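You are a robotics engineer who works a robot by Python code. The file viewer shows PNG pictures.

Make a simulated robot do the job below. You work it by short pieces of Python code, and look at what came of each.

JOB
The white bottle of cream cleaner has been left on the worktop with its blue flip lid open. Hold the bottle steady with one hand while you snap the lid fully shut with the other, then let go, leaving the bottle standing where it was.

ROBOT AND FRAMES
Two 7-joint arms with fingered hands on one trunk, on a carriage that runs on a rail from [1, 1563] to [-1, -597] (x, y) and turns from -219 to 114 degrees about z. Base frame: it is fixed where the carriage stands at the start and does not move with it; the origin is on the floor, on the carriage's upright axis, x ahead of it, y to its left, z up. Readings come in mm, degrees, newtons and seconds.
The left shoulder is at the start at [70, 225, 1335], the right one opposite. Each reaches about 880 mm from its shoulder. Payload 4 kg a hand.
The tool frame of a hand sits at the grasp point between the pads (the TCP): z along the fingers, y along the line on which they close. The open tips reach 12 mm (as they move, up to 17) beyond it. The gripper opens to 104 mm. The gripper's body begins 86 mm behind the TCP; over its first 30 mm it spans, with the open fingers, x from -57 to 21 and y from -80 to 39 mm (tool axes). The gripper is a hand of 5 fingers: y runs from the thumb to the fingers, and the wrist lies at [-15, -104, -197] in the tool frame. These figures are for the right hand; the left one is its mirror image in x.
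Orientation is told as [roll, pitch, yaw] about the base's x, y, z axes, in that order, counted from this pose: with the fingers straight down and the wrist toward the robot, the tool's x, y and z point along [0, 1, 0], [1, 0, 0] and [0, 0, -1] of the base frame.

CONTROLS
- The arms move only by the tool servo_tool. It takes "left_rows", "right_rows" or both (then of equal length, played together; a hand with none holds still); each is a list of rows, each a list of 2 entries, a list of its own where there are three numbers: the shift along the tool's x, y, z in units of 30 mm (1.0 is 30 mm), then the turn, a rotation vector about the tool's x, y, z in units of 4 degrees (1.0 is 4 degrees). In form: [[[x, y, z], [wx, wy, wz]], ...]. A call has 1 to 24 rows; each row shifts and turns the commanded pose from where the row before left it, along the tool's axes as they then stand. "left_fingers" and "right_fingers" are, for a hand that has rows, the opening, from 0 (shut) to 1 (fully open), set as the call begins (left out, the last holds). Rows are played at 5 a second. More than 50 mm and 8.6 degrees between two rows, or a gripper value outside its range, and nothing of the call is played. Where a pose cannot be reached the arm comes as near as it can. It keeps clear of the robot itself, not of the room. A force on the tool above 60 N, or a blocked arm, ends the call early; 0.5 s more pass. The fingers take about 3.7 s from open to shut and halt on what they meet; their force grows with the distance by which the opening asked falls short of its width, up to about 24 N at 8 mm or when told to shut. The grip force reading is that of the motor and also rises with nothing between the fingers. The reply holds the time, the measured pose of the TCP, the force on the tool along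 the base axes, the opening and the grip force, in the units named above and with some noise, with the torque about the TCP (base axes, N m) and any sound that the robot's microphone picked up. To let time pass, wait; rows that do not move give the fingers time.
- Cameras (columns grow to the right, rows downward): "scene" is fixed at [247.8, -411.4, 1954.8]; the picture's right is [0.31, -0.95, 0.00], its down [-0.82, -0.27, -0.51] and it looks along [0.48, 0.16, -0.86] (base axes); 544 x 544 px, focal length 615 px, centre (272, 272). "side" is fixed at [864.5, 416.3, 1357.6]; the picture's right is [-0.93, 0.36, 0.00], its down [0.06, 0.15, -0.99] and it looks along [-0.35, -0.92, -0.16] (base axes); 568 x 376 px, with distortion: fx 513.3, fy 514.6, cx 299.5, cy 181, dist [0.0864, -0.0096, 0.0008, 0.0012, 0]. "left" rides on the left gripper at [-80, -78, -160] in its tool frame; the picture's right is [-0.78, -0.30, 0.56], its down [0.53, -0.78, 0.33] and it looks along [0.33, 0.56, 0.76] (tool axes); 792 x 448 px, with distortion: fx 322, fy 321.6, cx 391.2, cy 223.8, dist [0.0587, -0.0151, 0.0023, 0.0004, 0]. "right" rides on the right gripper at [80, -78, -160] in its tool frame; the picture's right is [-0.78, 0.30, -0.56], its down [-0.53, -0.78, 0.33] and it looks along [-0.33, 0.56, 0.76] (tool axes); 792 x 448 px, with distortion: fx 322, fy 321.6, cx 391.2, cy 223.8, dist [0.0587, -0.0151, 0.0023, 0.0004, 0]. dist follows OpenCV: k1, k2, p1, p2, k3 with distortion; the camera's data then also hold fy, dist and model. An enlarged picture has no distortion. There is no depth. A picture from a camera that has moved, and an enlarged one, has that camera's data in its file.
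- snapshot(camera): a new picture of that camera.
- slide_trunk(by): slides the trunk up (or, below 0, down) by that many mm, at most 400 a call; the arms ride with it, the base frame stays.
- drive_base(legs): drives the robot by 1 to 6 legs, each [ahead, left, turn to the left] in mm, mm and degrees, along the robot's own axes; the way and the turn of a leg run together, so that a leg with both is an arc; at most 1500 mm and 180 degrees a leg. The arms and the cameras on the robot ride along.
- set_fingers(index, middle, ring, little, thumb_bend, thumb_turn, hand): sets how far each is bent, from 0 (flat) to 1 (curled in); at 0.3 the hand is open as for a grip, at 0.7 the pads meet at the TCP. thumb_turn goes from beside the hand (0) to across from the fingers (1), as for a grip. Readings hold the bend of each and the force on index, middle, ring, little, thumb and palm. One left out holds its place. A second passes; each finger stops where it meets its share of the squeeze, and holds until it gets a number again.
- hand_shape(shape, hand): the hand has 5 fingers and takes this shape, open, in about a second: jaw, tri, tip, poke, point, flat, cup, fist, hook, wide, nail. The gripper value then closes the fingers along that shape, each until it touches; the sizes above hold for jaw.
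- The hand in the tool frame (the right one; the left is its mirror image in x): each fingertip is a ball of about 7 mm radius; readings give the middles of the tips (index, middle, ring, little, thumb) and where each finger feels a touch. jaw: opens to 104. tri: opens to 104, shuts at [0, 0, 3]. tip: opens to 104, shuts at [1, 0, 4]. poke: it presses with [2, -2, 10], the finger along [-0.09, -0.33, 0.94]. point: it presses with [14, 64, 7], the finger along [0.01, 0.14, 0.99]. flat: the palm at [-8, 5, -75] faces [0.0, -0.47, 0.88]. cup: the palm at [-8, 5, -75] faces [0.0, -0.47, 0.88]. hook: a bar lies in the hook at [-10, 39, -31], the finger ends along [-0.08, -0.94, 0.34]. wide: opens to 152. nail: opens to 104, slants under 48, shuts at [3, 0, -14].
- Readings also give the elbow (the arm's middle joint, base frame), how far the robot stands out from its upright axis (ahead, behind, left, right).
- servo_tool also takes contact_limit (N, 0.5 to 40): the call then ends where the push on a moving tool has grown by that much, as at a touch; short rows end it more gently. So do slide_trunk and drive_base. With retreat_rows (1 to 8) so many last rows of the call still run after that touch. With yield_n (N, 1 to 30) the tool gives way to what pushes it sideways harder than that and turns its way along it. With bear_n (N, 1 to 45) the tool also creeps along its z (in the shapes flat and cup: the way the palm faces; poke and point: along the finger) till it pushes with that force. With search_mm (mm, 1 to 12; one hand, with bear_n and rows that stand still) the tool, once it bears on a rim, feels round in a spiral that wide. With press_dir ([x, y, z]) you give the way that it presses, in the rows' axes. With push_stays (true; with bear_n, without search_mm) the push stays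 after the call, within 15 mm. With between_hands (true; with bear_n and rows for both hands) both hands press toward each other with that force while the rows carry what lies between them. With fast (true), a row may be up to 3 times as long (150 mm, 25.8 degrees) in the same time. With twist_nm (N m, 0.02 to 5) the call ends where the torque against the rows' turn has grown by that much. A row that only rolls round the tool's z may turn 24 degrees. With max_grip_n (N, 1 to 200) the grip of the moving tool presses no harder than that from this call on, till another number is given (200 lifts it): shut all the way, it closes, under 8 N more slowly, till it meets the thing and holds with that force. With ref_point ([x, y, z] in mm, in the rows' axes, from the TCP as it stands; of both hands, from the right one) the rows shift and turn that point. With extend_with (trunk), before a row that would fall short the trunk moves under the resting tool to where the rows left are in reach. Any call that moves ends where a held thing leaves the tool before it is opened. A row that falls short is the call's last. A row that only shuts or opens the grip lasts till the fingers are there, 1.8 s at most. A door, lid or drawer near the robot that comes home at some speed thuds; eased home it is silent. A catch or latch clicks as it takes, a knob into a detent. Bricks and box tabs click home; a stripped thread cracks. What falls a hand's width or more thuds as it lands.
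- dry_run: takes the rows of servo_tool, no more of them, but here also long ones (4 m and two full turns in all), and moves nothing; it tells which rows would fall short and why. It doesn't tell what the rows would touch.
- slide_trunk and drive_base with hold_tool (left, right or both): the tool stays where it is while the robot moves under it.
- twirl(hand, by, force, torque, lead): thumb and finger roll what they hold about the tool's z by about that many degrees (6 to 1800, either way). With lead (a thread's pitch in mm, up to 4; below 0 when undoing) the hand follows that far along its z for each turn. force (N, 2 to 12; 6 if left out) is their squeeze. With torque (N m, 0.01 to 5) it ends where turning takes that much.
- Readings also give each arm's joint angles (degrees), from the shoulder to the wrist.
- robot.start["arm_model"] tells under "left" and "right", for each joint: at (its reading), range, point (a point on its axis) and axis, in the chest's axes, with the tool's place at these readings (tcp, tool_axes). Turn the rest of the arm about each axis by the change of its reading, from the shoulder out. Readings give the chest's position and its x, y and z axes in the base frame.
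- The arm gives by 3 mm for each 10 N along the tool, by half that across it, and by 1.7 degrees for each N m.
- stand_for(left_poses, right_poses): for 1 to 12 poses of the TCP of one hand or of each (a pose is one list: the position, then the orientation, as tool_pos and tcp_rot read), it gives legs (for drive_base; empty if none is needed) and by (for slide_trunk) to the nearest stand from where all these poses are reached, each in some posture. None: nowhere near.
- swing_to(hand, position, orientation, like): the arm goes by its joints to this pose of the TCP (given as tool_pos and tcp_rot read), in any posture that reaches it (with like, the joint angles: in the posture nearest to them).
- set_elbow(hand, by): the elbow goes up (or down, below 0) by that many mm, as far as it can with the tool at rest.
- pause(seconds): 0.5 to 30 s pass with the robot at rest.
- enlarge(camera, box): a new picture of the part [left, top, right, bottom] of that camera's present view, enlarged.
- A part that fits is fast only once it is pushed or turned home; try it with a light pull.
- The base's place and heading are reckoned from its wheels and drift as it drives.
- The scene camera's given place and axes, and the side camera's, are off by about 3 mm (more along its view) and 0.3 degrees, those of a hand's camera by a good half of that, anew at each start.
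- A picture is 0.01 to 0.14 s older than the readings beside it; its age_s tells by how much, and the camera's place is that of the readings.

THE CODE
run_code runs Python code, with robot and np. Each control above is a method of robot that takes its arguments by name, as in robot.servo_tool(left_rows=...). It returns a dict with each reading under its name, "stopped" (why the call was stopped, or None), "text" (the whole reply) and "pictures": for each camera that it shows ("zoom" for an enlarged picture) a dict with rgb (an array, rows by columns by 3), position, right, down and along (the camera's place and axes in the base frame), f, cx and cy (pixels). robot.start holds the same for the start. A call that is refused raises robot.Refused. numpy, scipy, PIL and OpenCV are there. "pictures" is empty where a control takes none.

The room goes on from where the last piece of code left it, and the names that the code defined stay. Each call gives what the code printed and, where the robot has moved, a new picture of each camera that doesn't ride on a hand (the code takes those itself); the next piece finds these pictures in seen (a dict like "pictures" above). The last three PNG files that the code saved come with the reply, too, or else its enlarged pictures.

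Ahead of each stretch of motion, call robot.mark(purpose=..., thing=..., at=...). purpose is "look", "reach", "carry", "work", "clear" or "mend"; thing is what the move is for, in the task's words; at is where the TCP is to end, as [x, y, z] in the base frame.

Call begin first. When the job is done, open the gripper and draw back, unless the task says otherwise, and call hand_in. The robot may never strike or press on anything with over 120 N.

Request:
begin()

```text
The code runs in /workdir/runs/start0.
t: 0.0
left_tool_pos: [490.2, -79.1, 1349.3]
left_tcp_rot: [0.0, 0.0, 0.1]
left_contact_force: [-0.1, -0.3, 1.2]
left_wrist_torque: [0.01, -0.02, -0.03]
left_gripper_width: 103.7
left_gripper_force: 0.1
left_shape: jaw
left_bend: [0.3, 0.3, 0.3, 0.3, 0.3, 0.97]
left_finger forces: [0.0, 0.1, 0.1, 0.1, 0.1, 0.0]
left_fingertips: [[-6.1, 58.4, 2.6], [10.6, 58.5, 4.3], [28.3, 60.2, 0.4], [42.6, 56.4, -18.4], [0.4, -58.8, 2.0]]
left_joint angles: [121.0, 8.0, -87.0, 94.5, 84.3, -92.6, 86.2]
left_elbow: [362.4, 251.3, 1511.5]
right_tool_pos: [285.2, -350.7, 1310.6]
right_tcp_rot: [0.0, 0.0, 0.0]
right_contact_force: [-0.3, 1.0, 0.4]
right_wrist_torque: [0.01, 0.0, 0.01]
right_gripper_width: 103.5
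right_gripper_force: 0.1
right_shape: jaw
right_bend: [0.3, 0.3, 0.3, 0.3, 0.3, 0.97]
right_finger forces: [0.0, 0.0, 0.0, 0.0, 0.0, 0.1]
right_fingertips: [[6.2, 58.1, 3.0], [-11.2, 58.7, 4.0], [-28.0, 59.1, -0.1], [-43.2, 57.0, -19.4], [-0.3, -58.6, 2.7]]
right_joint angles: [73.5, 118.4, -30.6, 143.0, 111.1, -77.6, 34.7]
right_elbow: [-69.0, -531.8, 1391.7]
trunk travel left (down, up): [-830.0, 110.0]
robot x, y, heading: [0.1, -3.2, -0.3]
stands out: [566.0, 228.0, 1783.0, 817.0]
chest position: [1.0, 0.8, 1335.3]
chest axes: [[1.0, 0.0, 0.0], [0.0, 1.0, 0.0], [0.0, 0.0, 1.0]]
at 0 s; pictures: scene, side
```

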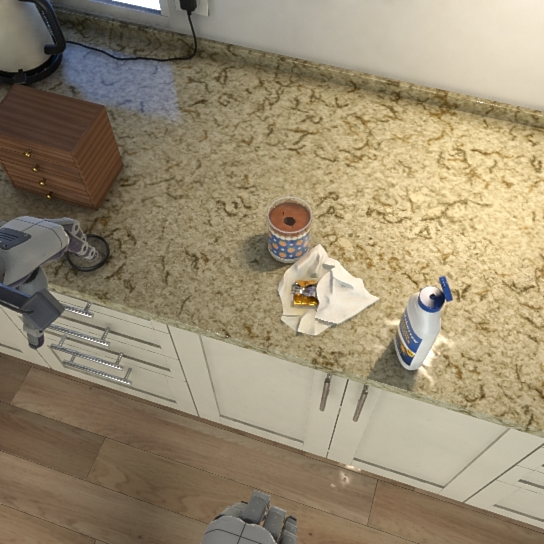

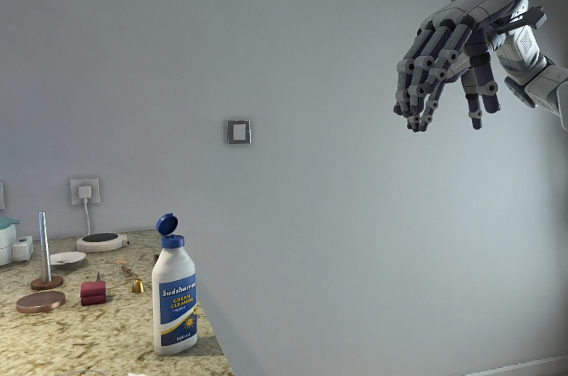

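```python
from PIL import Image
import numpy as np, json
print(robot.start.keys())
print(robot.start['arm_model'])
a=robot.enlarge(camera='scene',box=[376,265,486,375])
b=robot.enlarge(camera='side',box=[95,205,255,365])
c=robot.enlarge(camera='side',box=[140,205,204,269])
Z={}
for n,r in (('a',a),('b',b),('c',c)):
    p=r['pictures']['zoom']; Z[n]=p
    print({k:v for k,v in p.items() if k!='rgb'},p['rgb'].shape)
    Image.fromarray(p['rgb']).save(n+'.png')
```

```text
dict_keys(['stopped', 'text', 't', 'left_tool_pos', 'left_tcp_rot', 'left_contact_force', 'left_wrist_torque', 'left_gripper_width', 'left_gripper_force', 'left_shape', 'left_bend', 'left_finger forces', 'left_fingertips', 'left_joint angles', 'left_elbow', 'right_tool_pos', 'right_tcp_rot', 'right_contact_force', 'right_wrist_torque', 'right_gripper_width', 'right_gripper_force', 'right_shape', 'right_bend', 'right_finger forces', 'right_fingertips', 'right_joint angles', 'right_elbow', 'trunk travel left (down, up)', 'robot x, y, heading', 'stands out', 'chest position', 'chest axes', 'pictures', 'arm_model'])
{'left': {'at': [121.02, 8.02, -87.03, 94.49, 84.25, -92.57, 86.18], 'range': [[-66.0, 170.0], [-23.0, 147.0], [-147.0, 147.0], [2.0, 144.0], [-164.0, 164.0], [-115.0, 115.0], [-172.0, 172.0]], 'point': [[70.0, 155.0, 0.0], [70.0, 225.0, 0.0], [156.5, 239.2, 52.1], [360.3, 252.7, 175.8], [380.1, 151.8, 193.9], [385.7, -65.1, 210.4], [418.9, -65.1, 166.5]], 'axis': [[0.0, -1.0, 0.0], [-0.5153, 0.0, 0.857], [-0.8486, -0.1396, -0.5103], [0.5208, -0.0512, -0.8521], [-0.0261, 0.9968, -0.0758], [-0.7968, -0.0665, -0.6005], [-0.6019, 0.0, 0.7986]], 'slides': [False, False, False, False, False, False, False], 'tcp': [490.2, -80.1, 13.2], 'tool_axes': [[0.0, 1.0, 0.0], [1.0, 0.0, 0.0001], [0.0001, 0.0, -1.0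]]}, 'right': {'at': [73.49, 118.41, -30.63, 142.98, 111.07, -77.63, 34.72], 'range': [[-66.0, 170.0], [-23.0, 147.0], [-147.0, 147.0], [2.0, 144.0], [-164.0, 164.0], [-115.0, 115.0], [-172.0, 172.0]], 'point': [[70.0, -155.0, 0.0], [70.0, -225.0, 0.0], [23.4, -314.7, 13.8], [-71.7, -528.9, 59.9], [12.5, -486.4, 104.7], [180.1, -365.4, 172.6], [213.2, -365.4, 128.6]], 'axis': [[0.0, -1.0, 0.0], [-0.2842, 0.0, -0.9588], [-0.4562, -0.8795, 0.1352], [-0.5808, 0.4094, 0.7036], [0.7702, 0.5562, 0.3121], [0.4547, -0.822, 0.3428], [0.6018, -0.0001, -0.7987]], 'slides': [False, False, False, False, False, False, False], 'tcp': [284.5, -350.4, -24.7], 'tool_axes': [[0.0001, 1.0, -0.0001], [1.0, -0.0001, 0.0], [0.0, -0.0001, -1.0]]}}
{'position': array([ 247.8, -411.4, 1954.8]), 'right': array([ 0.3129, -0.9498,  0.    ]), 'down': array([-0.8175, -0.2693, -0.5091]), 'along': array([ 0.4835,  0.1593, -0.8607]), 'f': 3042.5, 'cx': -514.3, 'cy': 34.6, 'age_s': 0.031} (544, 544, 3)
{'position': array([ 864.5,  416.3, 1357.6]), 'right': array([-0.9348,  0.3551,  0.    ]), 'down': array([ 0.0562,  0.148 , -0.9874]), 'along': array([-0.3506, -0.923 , -0.1584]), 'f': 1224.6, 'cx': 577.6, 'cy': -56.3, 'age_s': 0.028} (377, 568, 3)
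{'position': array([ 864.5,  416.3, 1357.6]), 'right': array([-0.9348,  0.3551,  0.    ]), 'down': array([ 0.0562,  0.148 , -0.9874]), 'along': array([-0.3506, -0.923 , -0.1584]), 'f': 3041.0, 'cx': 1034.3, 'cy': -140.6, 'age_s': 0.028} (377, 568, 3)
at 0 s; pictures: a.png, b.png, c.png
```

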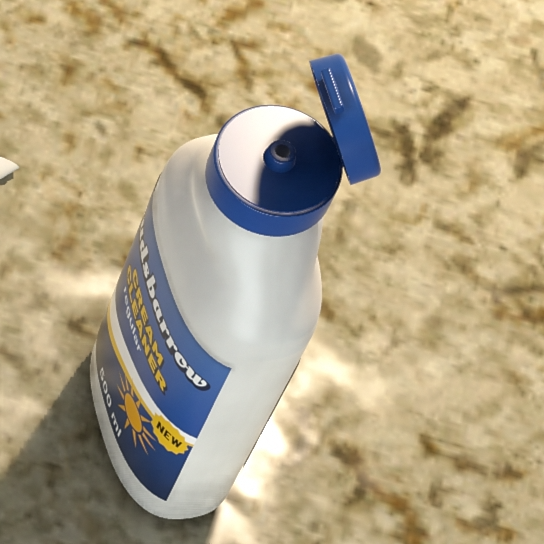

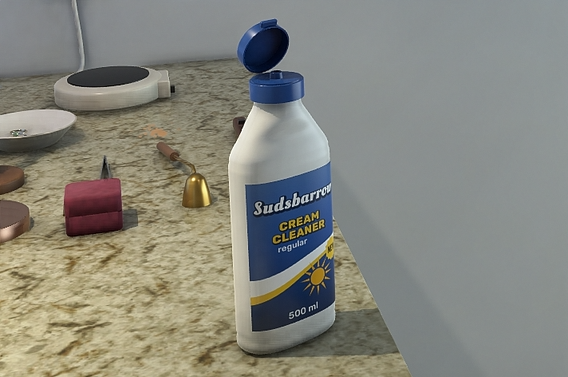

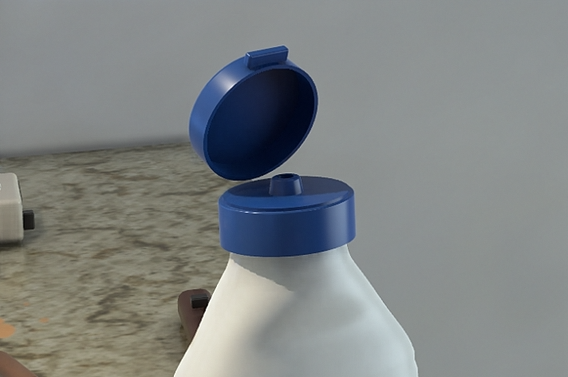

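```python
def ray(p,u,v):
    d=p['along']+p['right']*(u-p['cx'])/p['f']+p['down']*(v-p['cy'])/p.get('fy',p['f'])
    return np.array(p['position'],float),d/np.linalg.norm(d)
def tri(*obs):
    A=np.zeros((3,3));b=np.zeros(3);rs=[]
    for p,u,v in obs:
        o,d=ray(p,u,v);M=np.eye(3)-np.outer(d,d);A+=M;b+=M@o;rs.append((o,M))
    x=np.linalg.solve(A,b)
    return x.round(1),[round(float(np.linalg.norm(M@(x-o))),1) for o,M in rs]
def onz(p,u,v,z):
    o,d=ray(p,u,v);return (o+d*(z-o[2])/d[2]).round(1)
def proj(p,X):
    X=np.atleast_2d(X)-p['position'];z=X@p['along']
    return np.c_[p['cx']+p['f']*(X@p['right'])/z,p['cy']+p.get('fy',p['f'])*(X@p['down'])/z]
print('nozzle',tri((Z['a'],283,151),(Z['c'],285,176)))
print('cap top centre',tri((Z['a'],278,160),(Z['c'],287,194)))
print('tab',tri((Z['a'],331,89),(Z['c'],268,53)))
d=robot.enlarge(camera='scene',box=[404,266,464,326])['pictures']['zoom'];Z['d']=d
print({k:v for k,v in d.items() if k!='rgb'})
Image.fromarray(d['rgb']).resize((1088,1088),Image.LANCZOS).save('d.png')
Image.fromarray(Z['c']['rgb']).resize((1136,754),Image.LANCZOS).save('c.png')
Image.fromarray(Z['b']['rgb']).resize((1136,754),Image.LANCZOS).save('b.png')
```

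```text
nozzle (array([ 758. , -506.8, 1115. ]), [0.4, 0.4])
cap top centre (array([ 757.7, -506.6, 1109.4]), [0.4, 0.4])
tab (array([ 761. , -512.4, 1152.5]), [0.4, 0.4])
{'position': array([ 247.8, -411.4, 1954.8]), 'right': array([ 0.3129, -0.9498,  0.    ]), 'down': array([-0.8175, -0.2693, -0.5091]), 'along': array([ 0.4835,  0.1593, -0.8607]), 'f': 5577.9, 'cx': -1196.8, 'cy': 54.4, 'age_s': 0.031}
at 0 s; pictures: d.png, c.png, b.png
```

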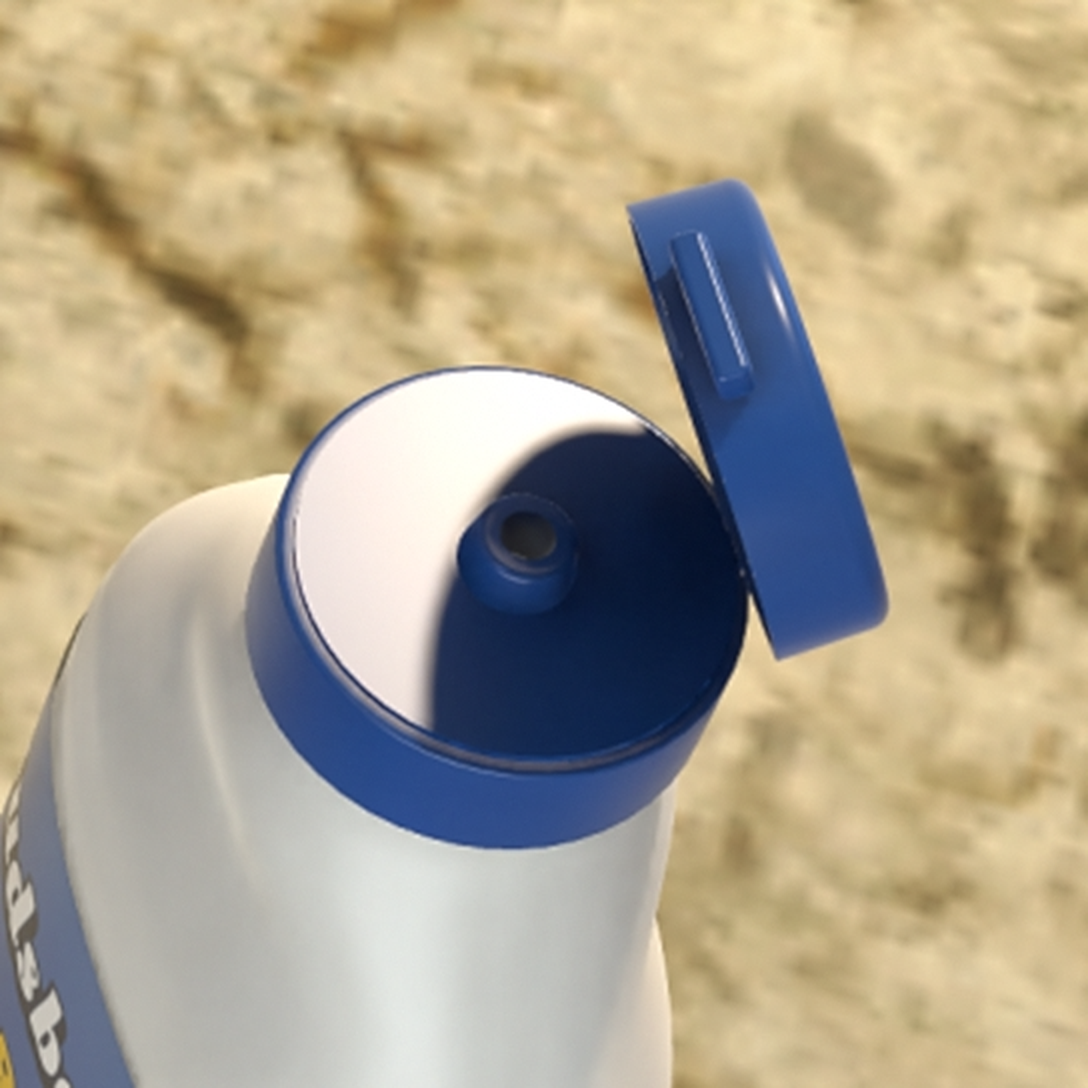

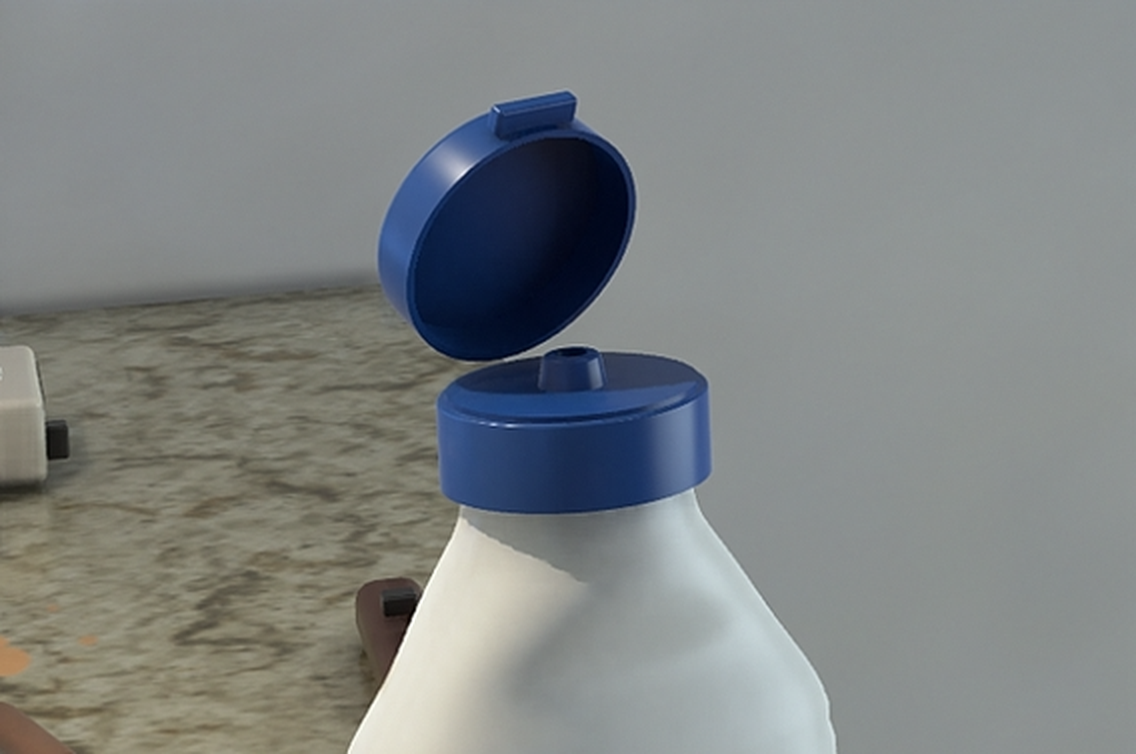

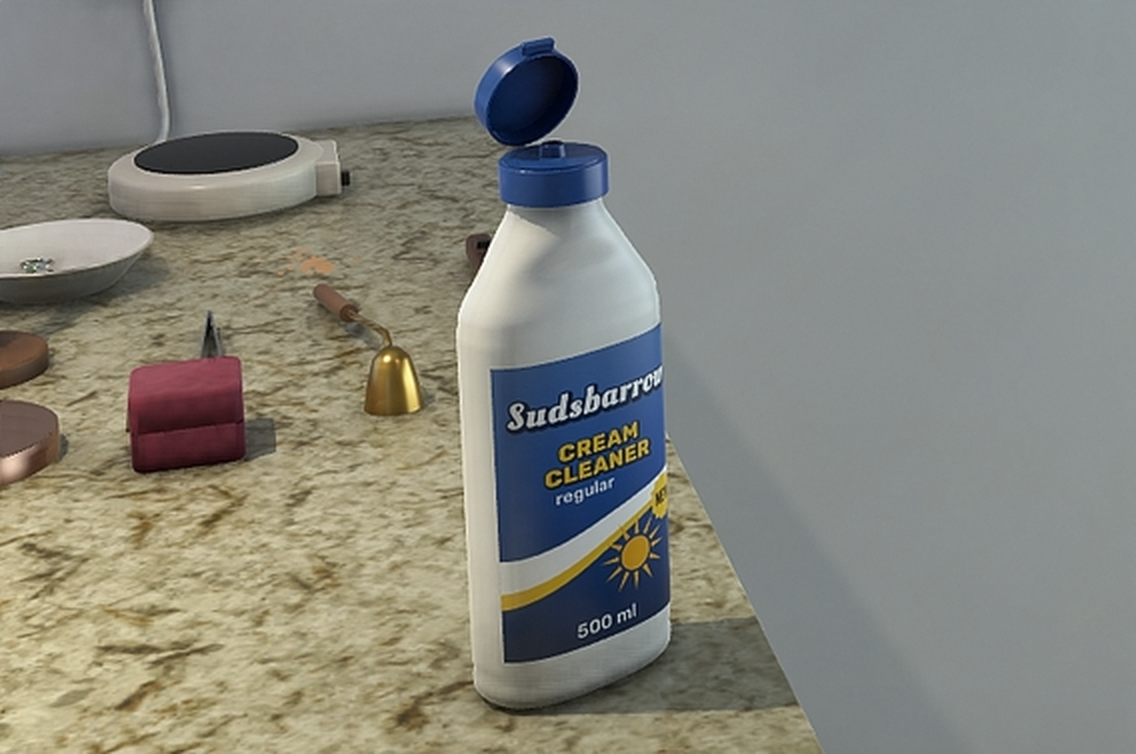

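```python
from scipy.optimize import least_squares
import cv2
def s2(pts): return (np.array(pts,float)+0.5)/2-0.5
print('tab ends',tri((Z['d'],*s2([688,236])),(Z['c'],*s2([496,106]))),tri((Z['d'],*s2([736,374])),(Z['c'],*s2([572,93]))))
print('sun',tri((Z['a'],134,415),(Z['b'],*s2([636,552]))))
print('S',tri((Z['a'],178,365),(Z['b'],*s2([633,386]))))
th=np.linspace(0,2*np.pi,721)
def model(q):
    cx,cy,cz,R,yaw,ang,H,hx,hz=q
    f=np.array([np.cos(yaw),np.sin(yaw),0]); s=np.array([-f[1],f[0],0]); up=np.array([0,0,1.])
    C=np.array([cx,cy,cz]); hp=C-f*(R+hx)+up*hz
    f2=f*np.cos(ang)+up*np.sin(ang); n=-f*np.sin(ang)+up*np.cos(ang)
    cap=C+R*(np.outer(np.cos(th),f)+np.outer(np.sin(th),s))
    rim=hp+f2*(R+hx)-n*hz+R*(np.outer(np.cos(th),f2)+np.outer(np.sin(th),s))
    return cap,rim,rim+n*H
def dist(p,c,pts):
    uv=proj(p,c);pts=s2(pts)
    return np.linalg.norm(uv[None]-pts[:,None],axis=2).min(1)
def res(q):
    cap,rim,top=model(q)
    return np.r_[dist(Z['c'],rim,[(408,290),(418,238),(448,194),(500,149),(600,133),(628,167),(636,205),(620,260),(580,314),(540,345),(490,360)]),
      dist(Z['d'],rim,[(627,207),(778,659),(660,335),(700,460)])/2,
      dist(Z['d'],top,[(747,186),(888,605),(800,310),(850,460)])/2,
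      dist(Z['c'],top,[(378,255),(390,205),(420,162)]),
      dist(Z['c'],cap,[(438,404),(708,382),(500,426),(580,425),(660,411)]),
      dist(Z['d'],cap,[(279,540),(320,680),(420,752),(540,773),(660,737),(747,600),(480,367),(330,425)])/2]
r=least_squares(res,[758,-507,1108,21.5,np.radians(125),np.radians(70),10,0.5,0.5])
q=r.x;print(q.round(2),np.degrees(q[4:6]),np.abs(r.fun).max())
for k in 'cd':
    im=cv2.resize(Z[k]['rgb'],None,fx=2,fy=2,interpolation=cv2.INTER_CUBIC)
    for c in model(q):
        cv2.polylines(im,[((proj(Z[k],c)+.5)*2-.5).round().astype(np.int32)],True,(255,0,0),1)
    Image.fromarray(im).save(k+'.png')
```

```text
tab ends (array([ 767. , -509.7, 1153.5]), [0.7, 0.7]) (array([ 755.1, -515.8, 1153.4]), [0.5, 0.5])
sun (array([ 734. , -494.8,  952.3]), [0.3, 0.3])
S (array([ 729.2, -500.8, 1015.6]), [3.4, 3.4])
[ 7.57720e+02 -5.06400e+02  1.10917e+03  2.00900e+01  2.06000e+00
  1.25000e+00  8.95000e+00  6.10000e-01  2.23000e+00] [118.19503856  71.48127753] 2.4721016641828193
at 0 s; pictures: c.png, d.png
```

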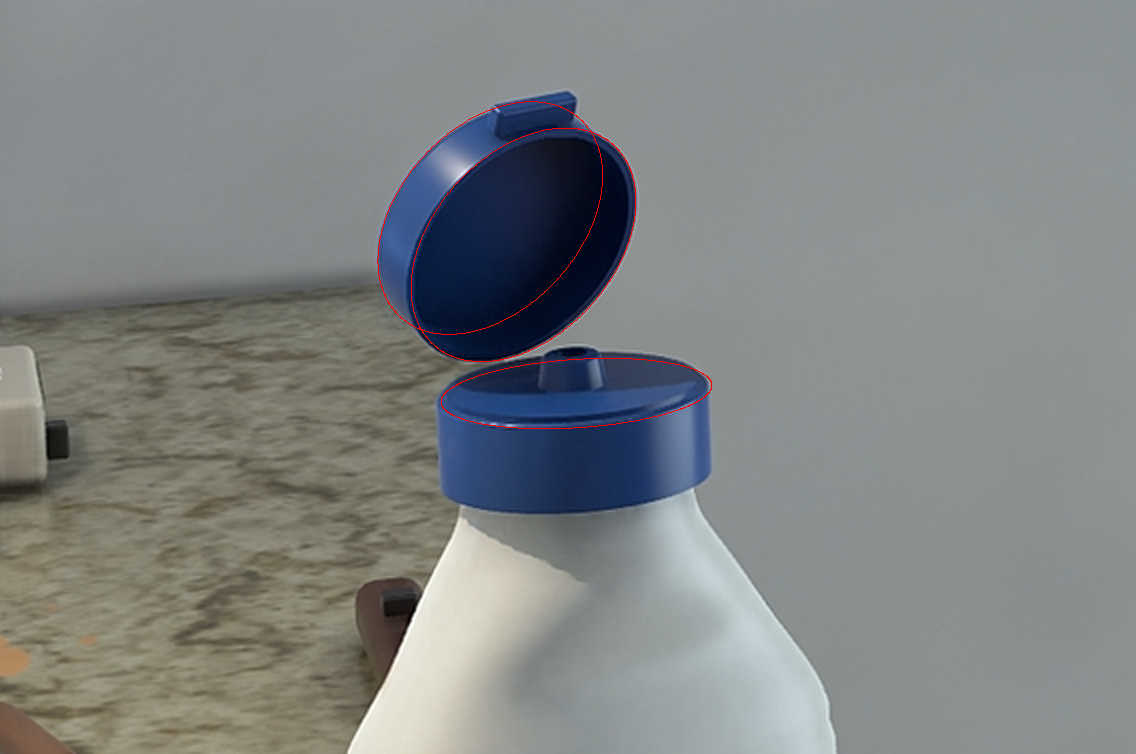

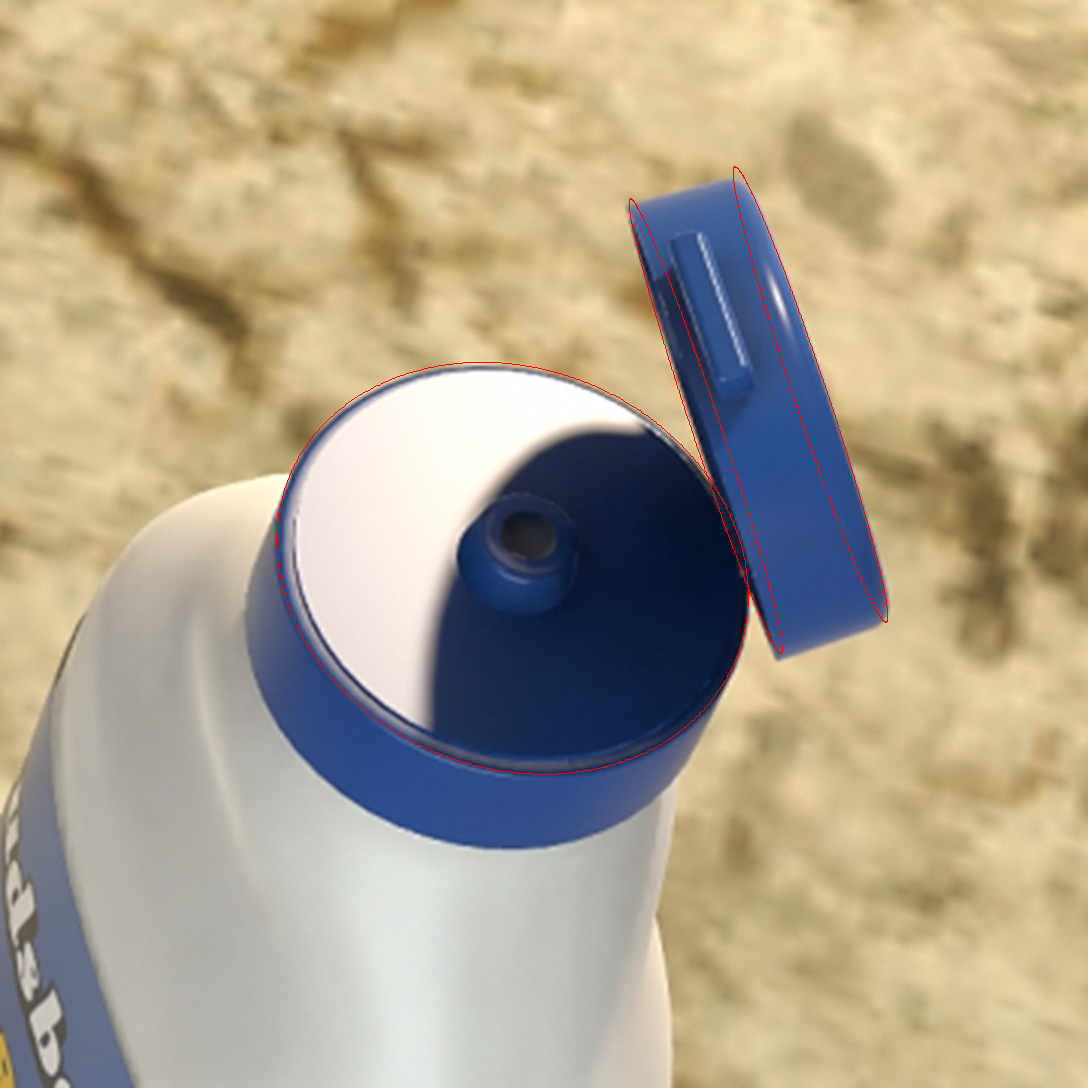

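```python
C=q[:3].copy(); yaw=q[4]
F=np.array([np.cos(yaw),np.sin(yaw),0]); W=np.array([F[1],-F[0],0]); UP=np.array([0,0,1.])
print(F,W)
def ring(a,b,z,n=2.8):
    c,s=np.cos(th),np.sin(th)
    return np.array([C[0],C[1],z])+np.outer(a*np.sign(c)*abs(c)**(2/n),W)+np.outer(b*np.sign(s)*abs(s)**(2/n),F)
for k in 'ab':
    im=cv2.resize(Z[k]['rgb'],None,fx=2,fy=2,interpolation=cv2.INTER_CUBIC)
    for z in (900,910,980,1050):
        cv2.polylines(im,[((proj(Z[k],ring(43,23,z))+.5)*2-.5).round().astype(np.int32)],True,(255,0,0),1)
    Image.fromarray(im).save(k+'.png')
S=robot.start['pictures']['scene']
for n,uv in dict(edge1=(170,320),edge2=(540,430),cup=(288,250),tissueR=(378,298),tissueF=(315,334),tissueB=(318,245),whisk=(88,252),box=(100,207)).items(): print(n,onz(S,*uv,903))
Image.fromarray(S['rgb']).resize((1088,1088),Image.LANCZOS).save('s.png')
```

```text
[-0.47247445  0.88134437  0.        ] [0.88134437 0.47247445 0.        ]
edge1 [677.5 -65.9 903. ]
edge2 [ 682.6 -754.7  903. ]
cup [ 898.1 -231.3  903. ]
tissueR [ 847.3 -430.2  903. ]
tissueF [ 735.6 -335.5  903. ]
tissueB [ 928.8 -285.8  903. ]
whisk [766.7 151.9 903. ]
box [876.6 179.5 903. ]
at 0 s; pictures: a.png, b.png, s.png
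```

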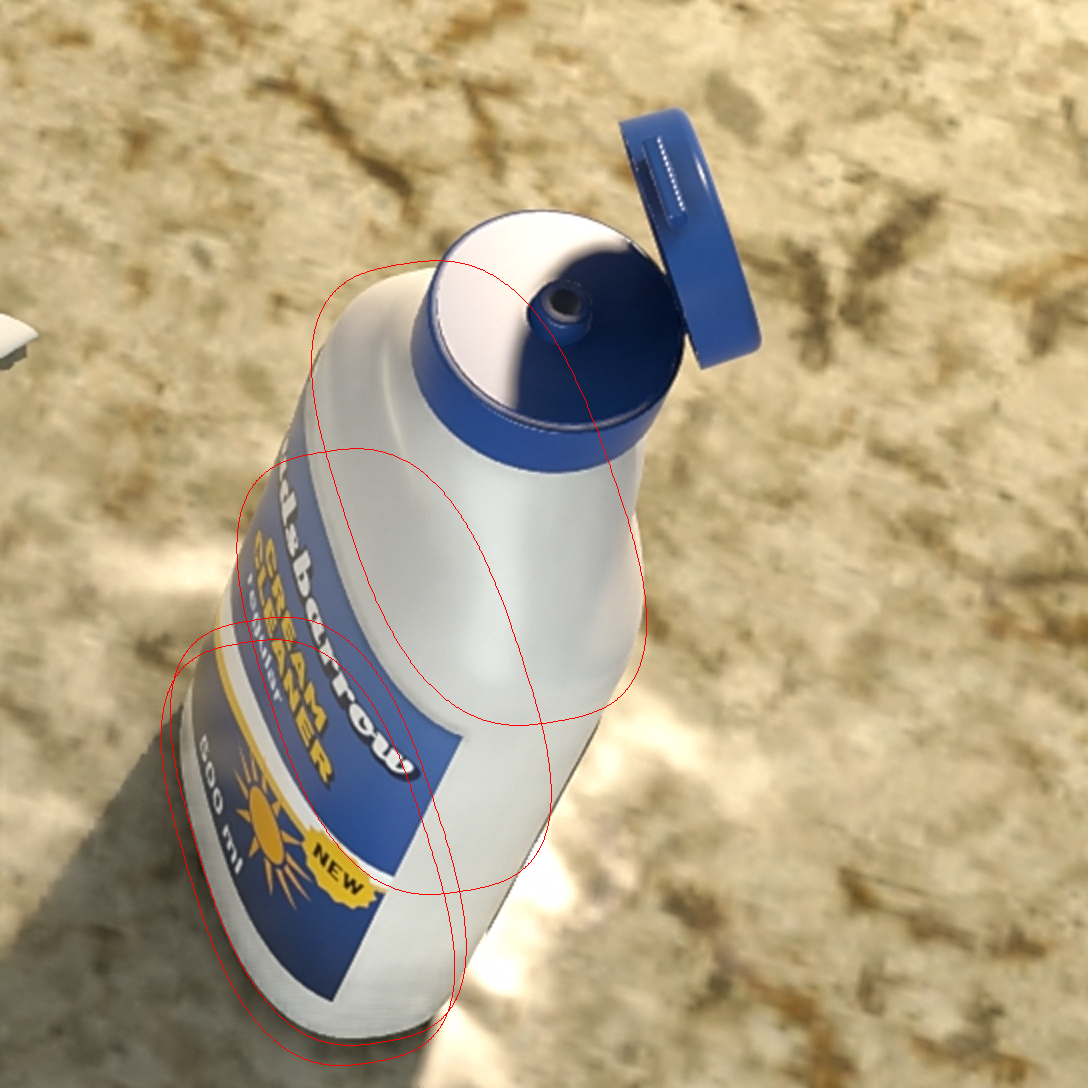

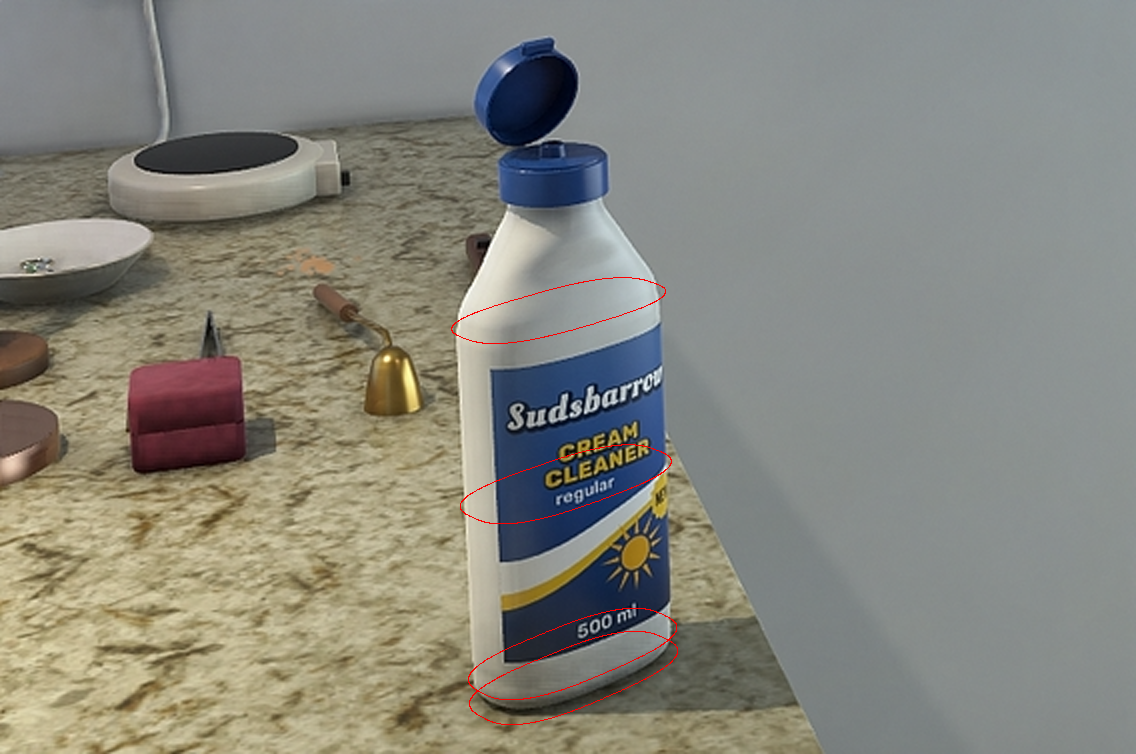

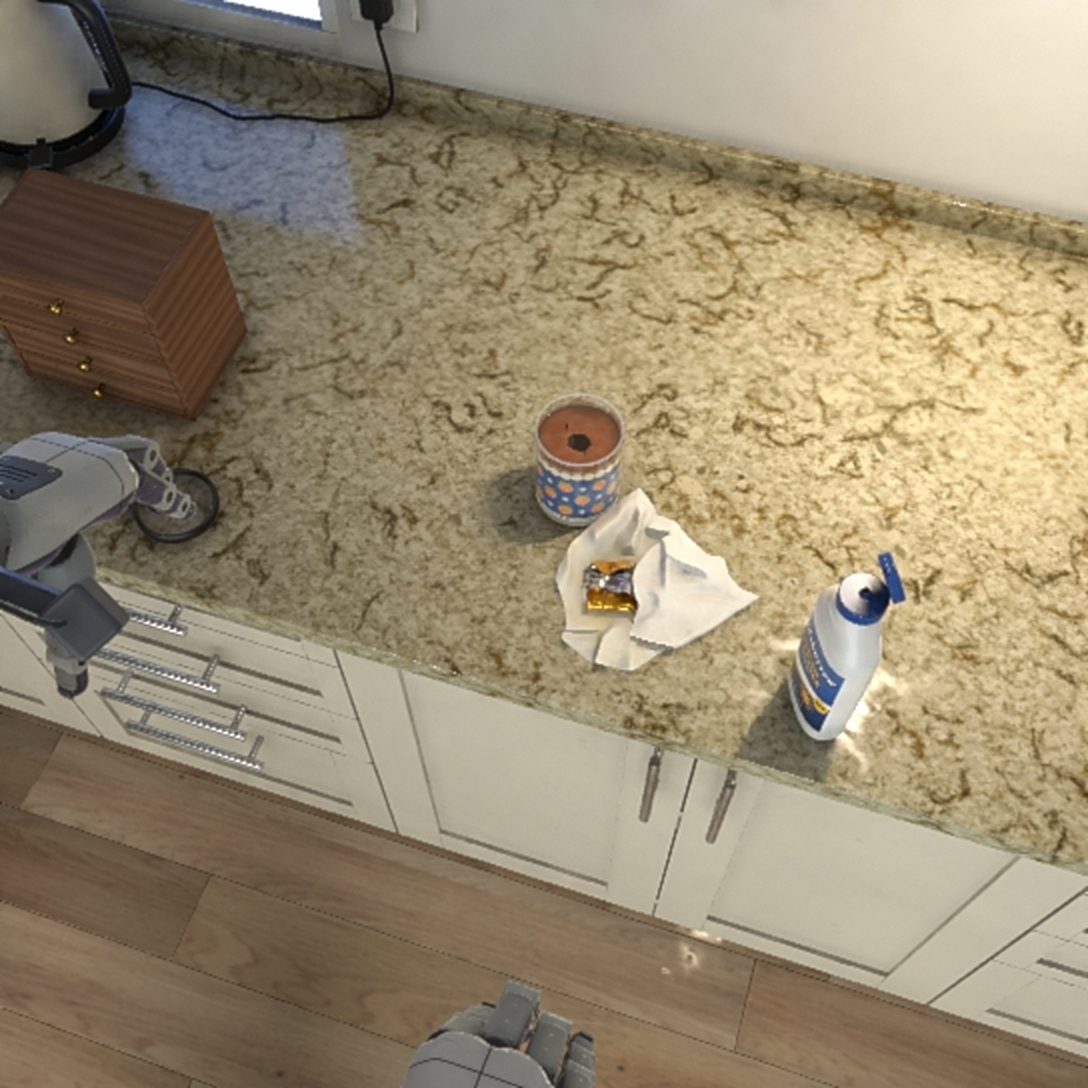

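```python
for h in ('left','right'):
    p=robot.snapshot(camera=h)['pictures'][h]
    Image.fromarray(p['rgb']).save(h+'.png')
p=robot.enlarge(camera='side',box=[370,0,568,150])['pictures']['zoom'];Image.fromarray(p['rgb']).save('h.png')
```

```text
at 0 s; pictures: left.png, right.png, h.png
```

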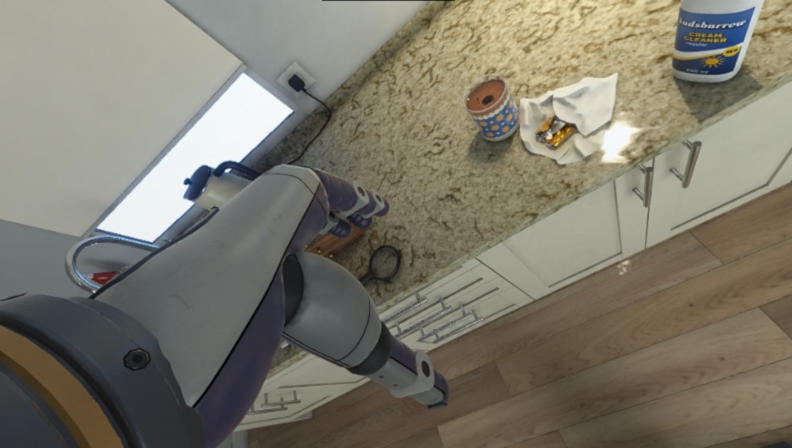

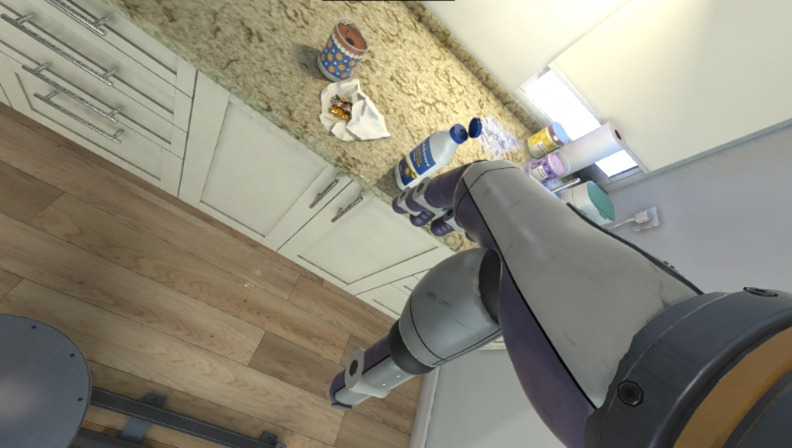

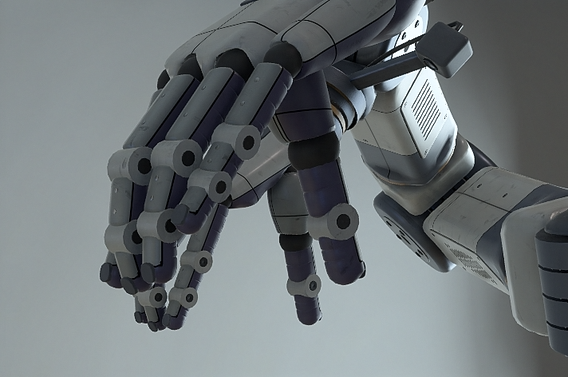

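```python
from scipy.spatial.transform import Rotation as Ro, Slerp
R0=np.array([[0,1,0],[1,0,0],[0,0,-1.]]).T
def Rof(rpy): return Ro.from_euler('xyz',rpy,degrees=True).as_matrix()@R0
def rpy(R): return Ro.from_matrix(R@R0.T).as_euler('xyz',degrees=True)
def pose(st,h): return np.array(st[h+'_tool_pos'],float),Rof(st[h+'_tcp_rot'])
def rows_of(p,R,way):
    out=[]
    for p2,R2 in way:
        out.append([(R.T@(p2-p)/30).tolist(),(Ro.from_matrix(R.T@R2).as_rotvec(degrees=True)/4).tolist()]);p,R=p2,R2
    return out
def Rz(a): return Ro.from_euler('z',a,degrees=True).as_matrix()
def lin(a,b,n,ease=False):
    sl=Slerp([0,1],Ro.from_matrix([a[1],b[1]]));t=np.arange(1,n+1)/n
    if ease:t=t*t*(3-2*t)
    return [(a[0]+(b[0]-a[0])*s,sl(s).as_matrix()) for s in t]
Rg=np.c_[UP,-F,W]; Pg=np.array([C[0],C[1],1008.])
Rl=Rof([0,0,-50]); Pl=np.array([C[0],C[1],1130.])
print(rpy(Rg))
print(robot.stand_for(left_poses=[list(Pl)+[0,0,-50],list(Pl-35*F+30*UP)+[0,0,-50]],right_poses=[list(Pg)+list(rpy(Rg)),list(Pg-110*W)+list(rpy(Rg))])['text'])
st=robot.start
def sim(y,hd,dz):
    T=lambda P:(Rz(-hd)@(P[0]-np.array([0,y,dz])),Rz(-hd)@P[1])
    rr=rows_of(*pose(st,'right'),[T((Pg-120*W,Rg)),T((Pg,Rg))])
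    ll=rows_of(*pose(st,'left'),[T((Pl-35*F+60*UP,Rl)),T((Pl,Rl))])
    ds=[]
    for h,P,s in (('r',(Pg,Rg),-1),('l',(Pl-35*F+25*UP,Rl),1)):
        p,R=T(P);ds.append(np.linalg.norm(p+R@[15*s,-104,-197]-[70,225*s,1335]).round())
    print(y,hd,dz,ds,robot.dry_run(left_rows=ll,right_rows=rr)['text'])
for c in [(-450,-15,-150),(-520,-12,-150),(-520,-10,0),(-480,-15,-200),(-580,0,-100)]: sim(*c)
```

```text
[ 90.           0.         -61.80496144]
legs: None
by: None
-450 -15 -150 [np.float64(587.0), np.float64(647.0)] right hand would fall short: row 1, 2 (row 1: joint 4 at its end (1 is at the shoulder); short by 552.0 mm and 95.0 degrees; another posture of the arm reaches the last pose; with extend_with the robot looks for a place from which the rows are in reach)
left fingertips at the last pose, as now bent (base frame): [[791.0, 102.0, 1276.0], [802.0, 115.0, 1275.0], [812.0, 129.0, 1279.0], [818.0, 143.0, 1298.0], [699.0, 174.0, 1277.0]]
right fingertips at the last pose, as now bent (base frame): [[788.0, 102.0, 1164.0], [789.0, 102.0, 1147.0], [786.0, 99.0, 1130.0], [771.0, 87.0, 1115.0], [707.0, 186.0, 1158.0]]
-520 -12 -150 [np.float64(601.0), np.float64(640.0)] right hand would fall short: row 1, 2 (row 1: joint 4 at its end (1 is at the shoulder); short by 574.0 mm and 97.0 degrees; another posture of the arm reaches the last pose; with extend_with the robot looks for a place from which the rows are in reach)
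left fingertips at the last pose, as now bent (base frame): [[781.0, 129.0, 1276.0], [792.0, 142.0, 1275.0], [803.0, 154.0, 1279.0], [810.0, 168.0, 1298.0], [692.0, 206.0, 1277.0]]
right fingertips at the last pose, as now bent (base frame): [[777.0, 129.0, 1164.0], [779.0, 129.0, 1147.0], [776.0, 126.0, 1130.0], [760.0, 115.0, 1115.0], [701.0, 217.0, 1158.0]]
-520 -10 0 [np.float64(658.0), np.float64(626.0)] right hand would fall short: row 1, 2 (row 1: joint 4 at its end (1 is at the shoulder); short by 621.0 mm and 99.0 degrees; the last pose is in reach with the trunk moved by -100.0 mm; with extend_with the robot looks for a place from which the rows are in reach)
left fingertips at the last pose, as now bent (base frame): [[785.0, 102.0, 1126.0], [796.0, 114.0, 1125.0], [808.0, 126.0, 1129.0], [816.0, 140.0, 1148.0], [699.0, 182.0, 1127.0]]
right fingertips at the last pose, as now bent (base frame): [[781.0, 102.0, 1014.0], [783.0, 101.0, 997.0], [780.0, 99.0, 980.0], [764.0, 89.0, 965.0], [708.0, 193.0, 1008.0]]
-480 -15 -200 [np.float64(583.0), np.float64(653.0)] left hand would fall short: row 1 (row 1: the arm is stretched; short by 5.0 mm and 0.0 degrees; another posture of the arm reaches the last pose; with extend_with the robot looks for a place from which the rows are in reach)
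right hand would fall short: row 1, 2 (row 1: joint 4 at its end (1 is at the shoulder); short by 557.0 mm and 95.0 degrees; another posture of the arm reaches the last pose; with extend_with the robot looks for a place from which the rows are in reach)
left fingertips at the last pose, as now bent (base frame): [[783.0, 131.0, 1326.0], [794.0, 144.0, 1325.0], [804.0, 158.0, 1329.0], [811.0, 172.0, 1348.0], [691.0, 203.0, 1327.0]]
right fingertips at the last pose, as now bent (base frame): [[780.0, 131.0, 1214.0], [781.0, 131.0, 1197.0], [778.0, 128.0, 1180.0], [763.0, 116.0, 1165.0], [699.0, 215.0, 1208.0]]
-580 0 -100 [np.float64(603.0), np.float64(666.0)] left hand would fall short: row 1 (row 1: the arm is stretched; short by 12.0 mm and 2.0 degrees; another posture of the arm reaches the last pose; with extend_with the robot looks for a place from which the rows are in reach)
right hand would fall short: row 1, 2 (row 1: joint 4 at its end (1 is at the shoulder); short by 543.0 mm and 102.0 degrees; the last pose is in reach with the trunk moved by -50.0 mm; with extend_with the robot looks for a place from which the rows are in reach)
left fingertips at the last pose, as now bent (base frame): [[791.0, 24.0, 1226.0], [804.0, 34.0, 1225.0], [818.0, 44.0, 1229.0], [828.0, 56.0, 1248.0], [720.0, 118.0, 1227.0]]
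right fingertips at the last pose, as now bent (base frame): [[787.0, 24.0, 1114.0], [789.0, 24.0, 1097.0], [785.0, 22.0, 1080.0], [767.0, 15.0, 1065.0], [731.0, 127.0, 1108.0]]
at 0 s; pictures: scene, side
```

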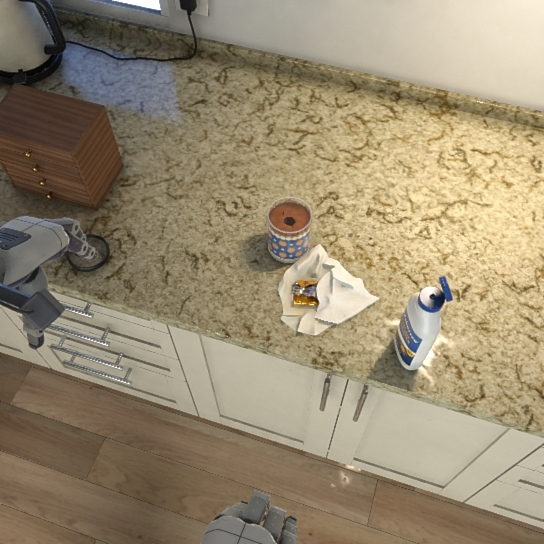

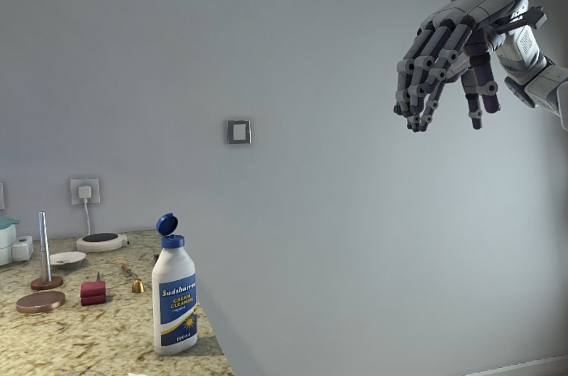

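```python
AM=robot.start['arm_model']
WR={'left':np.array([15,-104,-197.]),'right':np.array([-15,-104,-197.])}
def curve(h,a,b,d0,d1,n,ease=False,rot_end=1.0):
    # cubic path of the wrist, hand turning on the way
    w0=a[0]+a[1]@WR[h]; w3=b[0]+b[1]@WR[h]; w1=w0+d0; w2=w3-d1
    sl=Slerp([0,1],Ro.from_matrix([a[1],b[1]]));t=np.arange(1,n+1)/n
    if ease:t=0.5*t+0.5*t*t*(3-2*t)
    out=[]
    for s in t:
        w=(1-s)**3*w0+3*s*(1-s)**2*w1+3*s*s*(1-s)*w2+s**3*w3;R=sl(min(1,s/rot_end)).as_matrix()
        out.append((w-R@WR[h],R))
    return out
def sim(y,hd,dz,Rl):
    T=lambda P:(Rz(-hd)@(P[0]-np.array([0,y,dz])),Rz(-hd)@P[1])
    rr=rows_of(*pose(st,'right'),curve('right',pose(st,'right'),T((Pg-110*W,Rg)),np.array([150,-30,-30]),np.array([0,60,-100]),20)+[T((Pg,Rg))])
    ll=rows_of(*pose(st,'left'),lin(pose(st,'left'),T((Pl-35*F+60*UP,Rl)),20)+[T((Pl,Rl))])
    ds=[]
    for h,P,s in (('r',(Pg,Rg),-1),('l',(Pl-35*F+25*UP,Rl),1)):
        p,R=T(P);ds.append(float(np.linalg.norm(p+R@[15*s,-104,-197]-[70,225*s,1335]).round()))
    print(y,hd,dz,ds,[l for l in robot.dry_run(left_rows=ll,right_rows=rr)['text'].split('\n') if 'fingertips' not in l])
Rl=Rof([0,-12,-45]);print(Rl)
for c in [(-450,-15,-150),(-520,-15,-150),(-520,-18,-100),(-480,-20,-130),(-580,-10,-100),(-580,-10,0)]: sim(*c,Rl)
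print(robot.stand_for(right_poses=[list(Pg)+list(rpy(Rg)),list(Pg-110*W)+list(rpy(Rg))])['text'])
print(robot.stand_for(left_poses=[list(Pl)+[0,-12,-45],list(Pl-35*F+30*UP)+[0,-12,-45]])['text'])
print(robot.stand_for(left_poses=[list(Pl)+[0,-12,-45],list(Pl-35*F+30*UP)+[0,-12,-45]],right_poses=[list(Pg)+list(rpy(Rg)),list(Pg-110*W)+list(rpy(Rg))])['text'])
```

```text
[[ 7.07106781e-01  6.91654801e-01  1.47015766e-01]
 [ 7.07106781e-01 -6.91654801e-01 -1.47015766e-01]
 [-1.38777878e-17  2.07911691e-01 -9.78147601e-01]]
-450 -15 -150 [587.0, 602.0] ['every row is in reach']
-520 -15 -150 [612.0, 585.0] ["right hand would fall short: row 21 (row 21: the arm would meet the robot's body; short by 12.0 mm and 0.0 degrees; the last pose is in reach with the trunk moved by -50.0 mm; with extend_with the robot looks for a place from which the rows are in reach)"]
-520 -18 -100 [640.0, 564.0] ["right hand would fall short: row 21 (row 21: the arm would meet the robot's body; short by 68.0 mm and 0.0 degrees; the last pose is in reach with the trunk moved by -150.0 mm; with extend_with the robot looks for a place from which the rows are in reach)"]
-480 -20 -130 [622.0, 570.0] ["right hand would fall short: row 21 (row 21: the arm would meet the robot's body; short by 29.0 mm and 0.0 degrees; another posture of the arm reaches the last pose; with extend_with the robot looks for a place from which the rows are in reach)"]
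-580 -10 -100 [638.0, 586.0] ["right hand would fall short: row 21 (row 21: the arm would meet the robot's body; short by 67.0 mm and 0.0 degrees; the last pose is in reach with the trunk moved by -100.0 mm; with extend_with the robot looks for a place from which the rows are in reach)"]
-580 -10 0 [682.0, 579.0] ["right hand would fall short: row 19, 20, 21 (row 19: the arm would meet the robot's body; short by 4.0 mm and 1.0 degrees; the last pose is in reach with the trunk moved by -200.0 mm; with extend_with the robot looks for a place from which the rows are in reach)"]
legs: [[-0.1, -75.9, 0.0]]
by: -200.0
legs: [[-0.2, -225.9, 0.0], [0.0, 0.0, -60.0]]
by: 0.0
legs: [[-0.4, -375.9, 0.0], [0.0, 0.0, -30.0]]
by: -200.0
at 0 s; pictures: scene, side
```

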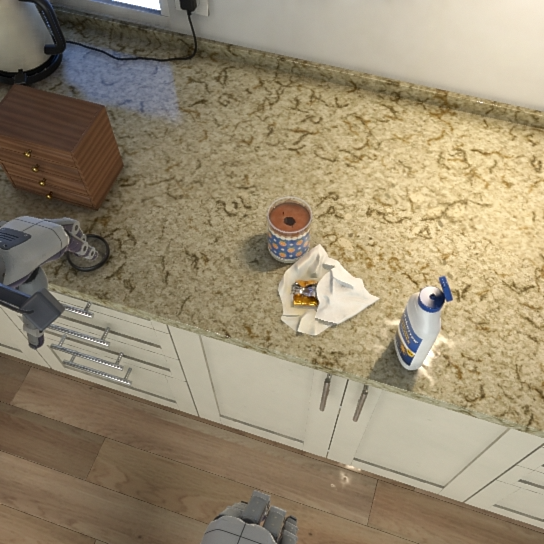

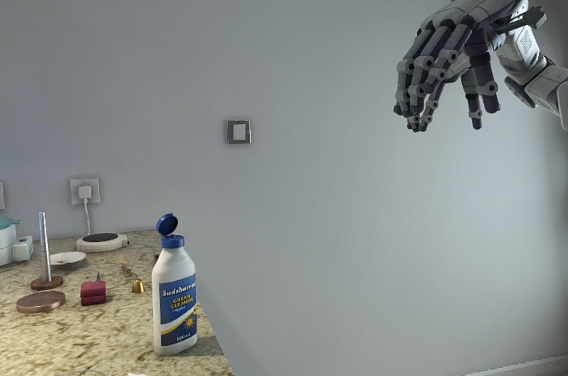

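```python
def sim(y,hd,dz,Rl):
    T=lambda P:(Rz(-hd)@(P[0]-np.array([0,y,dz])),Rz(-hd)@P[1])
    rr=rows_of(*pose(st,'right'),curve('right',pose(st,'right'),T((Pg-110*W,Rg)),np.array([150,-30,-30]),np.array([0,60,-100]),18)+[T((Pg+k*W,Rg)) for k in (0,10,20,30,40,50)])
    ll=rows_of(*pose(st,'left'),lin(pose(st,'left'),T((Pl-35*F+60*UP,Rl)),18)+[T((Pl+k*F+u*UP,Rl)) for k,u in ((-40,20),(15,-15),(15,-30),(-50,30),(-65,30),(-80,30))])
    ds=[]
    for h,P,s in (('r',(Pg,Rg),-1),('l',(Pl-35*F+25*UP,Rl),1)):
        p,R=T(P);ds.append(float(np.linalg.norm(p+R@[15*s,-104,-197]-[70,225*s,1335]).round()))
    print(y,hd,dz,ds,[l[:150] for l in robot.dry_run(left_rows=ll,right_rows=rr)['text'].split('\n') if 'fingertips' not in l])
for c in [(-450,-15,-200),(-450,-20,-200),(-400,-22,-200),(-380,-25,-180),(-420,-20,-230),(-400,-20,-160)]: sim(*c,Rl)
```

```text
-450 -15 -200 [573.0, 615.0] ['every row is in reach']
-450 -20 -200 [592.0, 597.0] ["right hand would fall short: row 23, 24 (row 23: the arm would meet the robot's body; short by 10.0 mm and 0.0 degrees; the last pose is in reach with"]
-400 -22 -200 [586.0, 605.0] ["right hand would fall short: row 24 (row 24: the arm would meet the robot's body; short by 5.0 mm and 0.0 degrees; the last pose is in reach with the "]
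-380 -25 -180 [599.0, 595.0] ["right hand would fall short: row 23, 24 (row 23: the arm would meet the robot's body; short by 13.0 mm and 0.0 degrees; the last pose is in reach with"]
-420 -20 -230 [577.0, 616.0] ['every row is in reach']
-400 -20 -160 [590.0, 601.0] ["right hand would fall short: row 23, 24 (row 23: the arm would meet the robot's body; short by 5.0 mm and 0.0 degrees; the last pose is in reach with "]
at 0 s; pictures: scene, side
```

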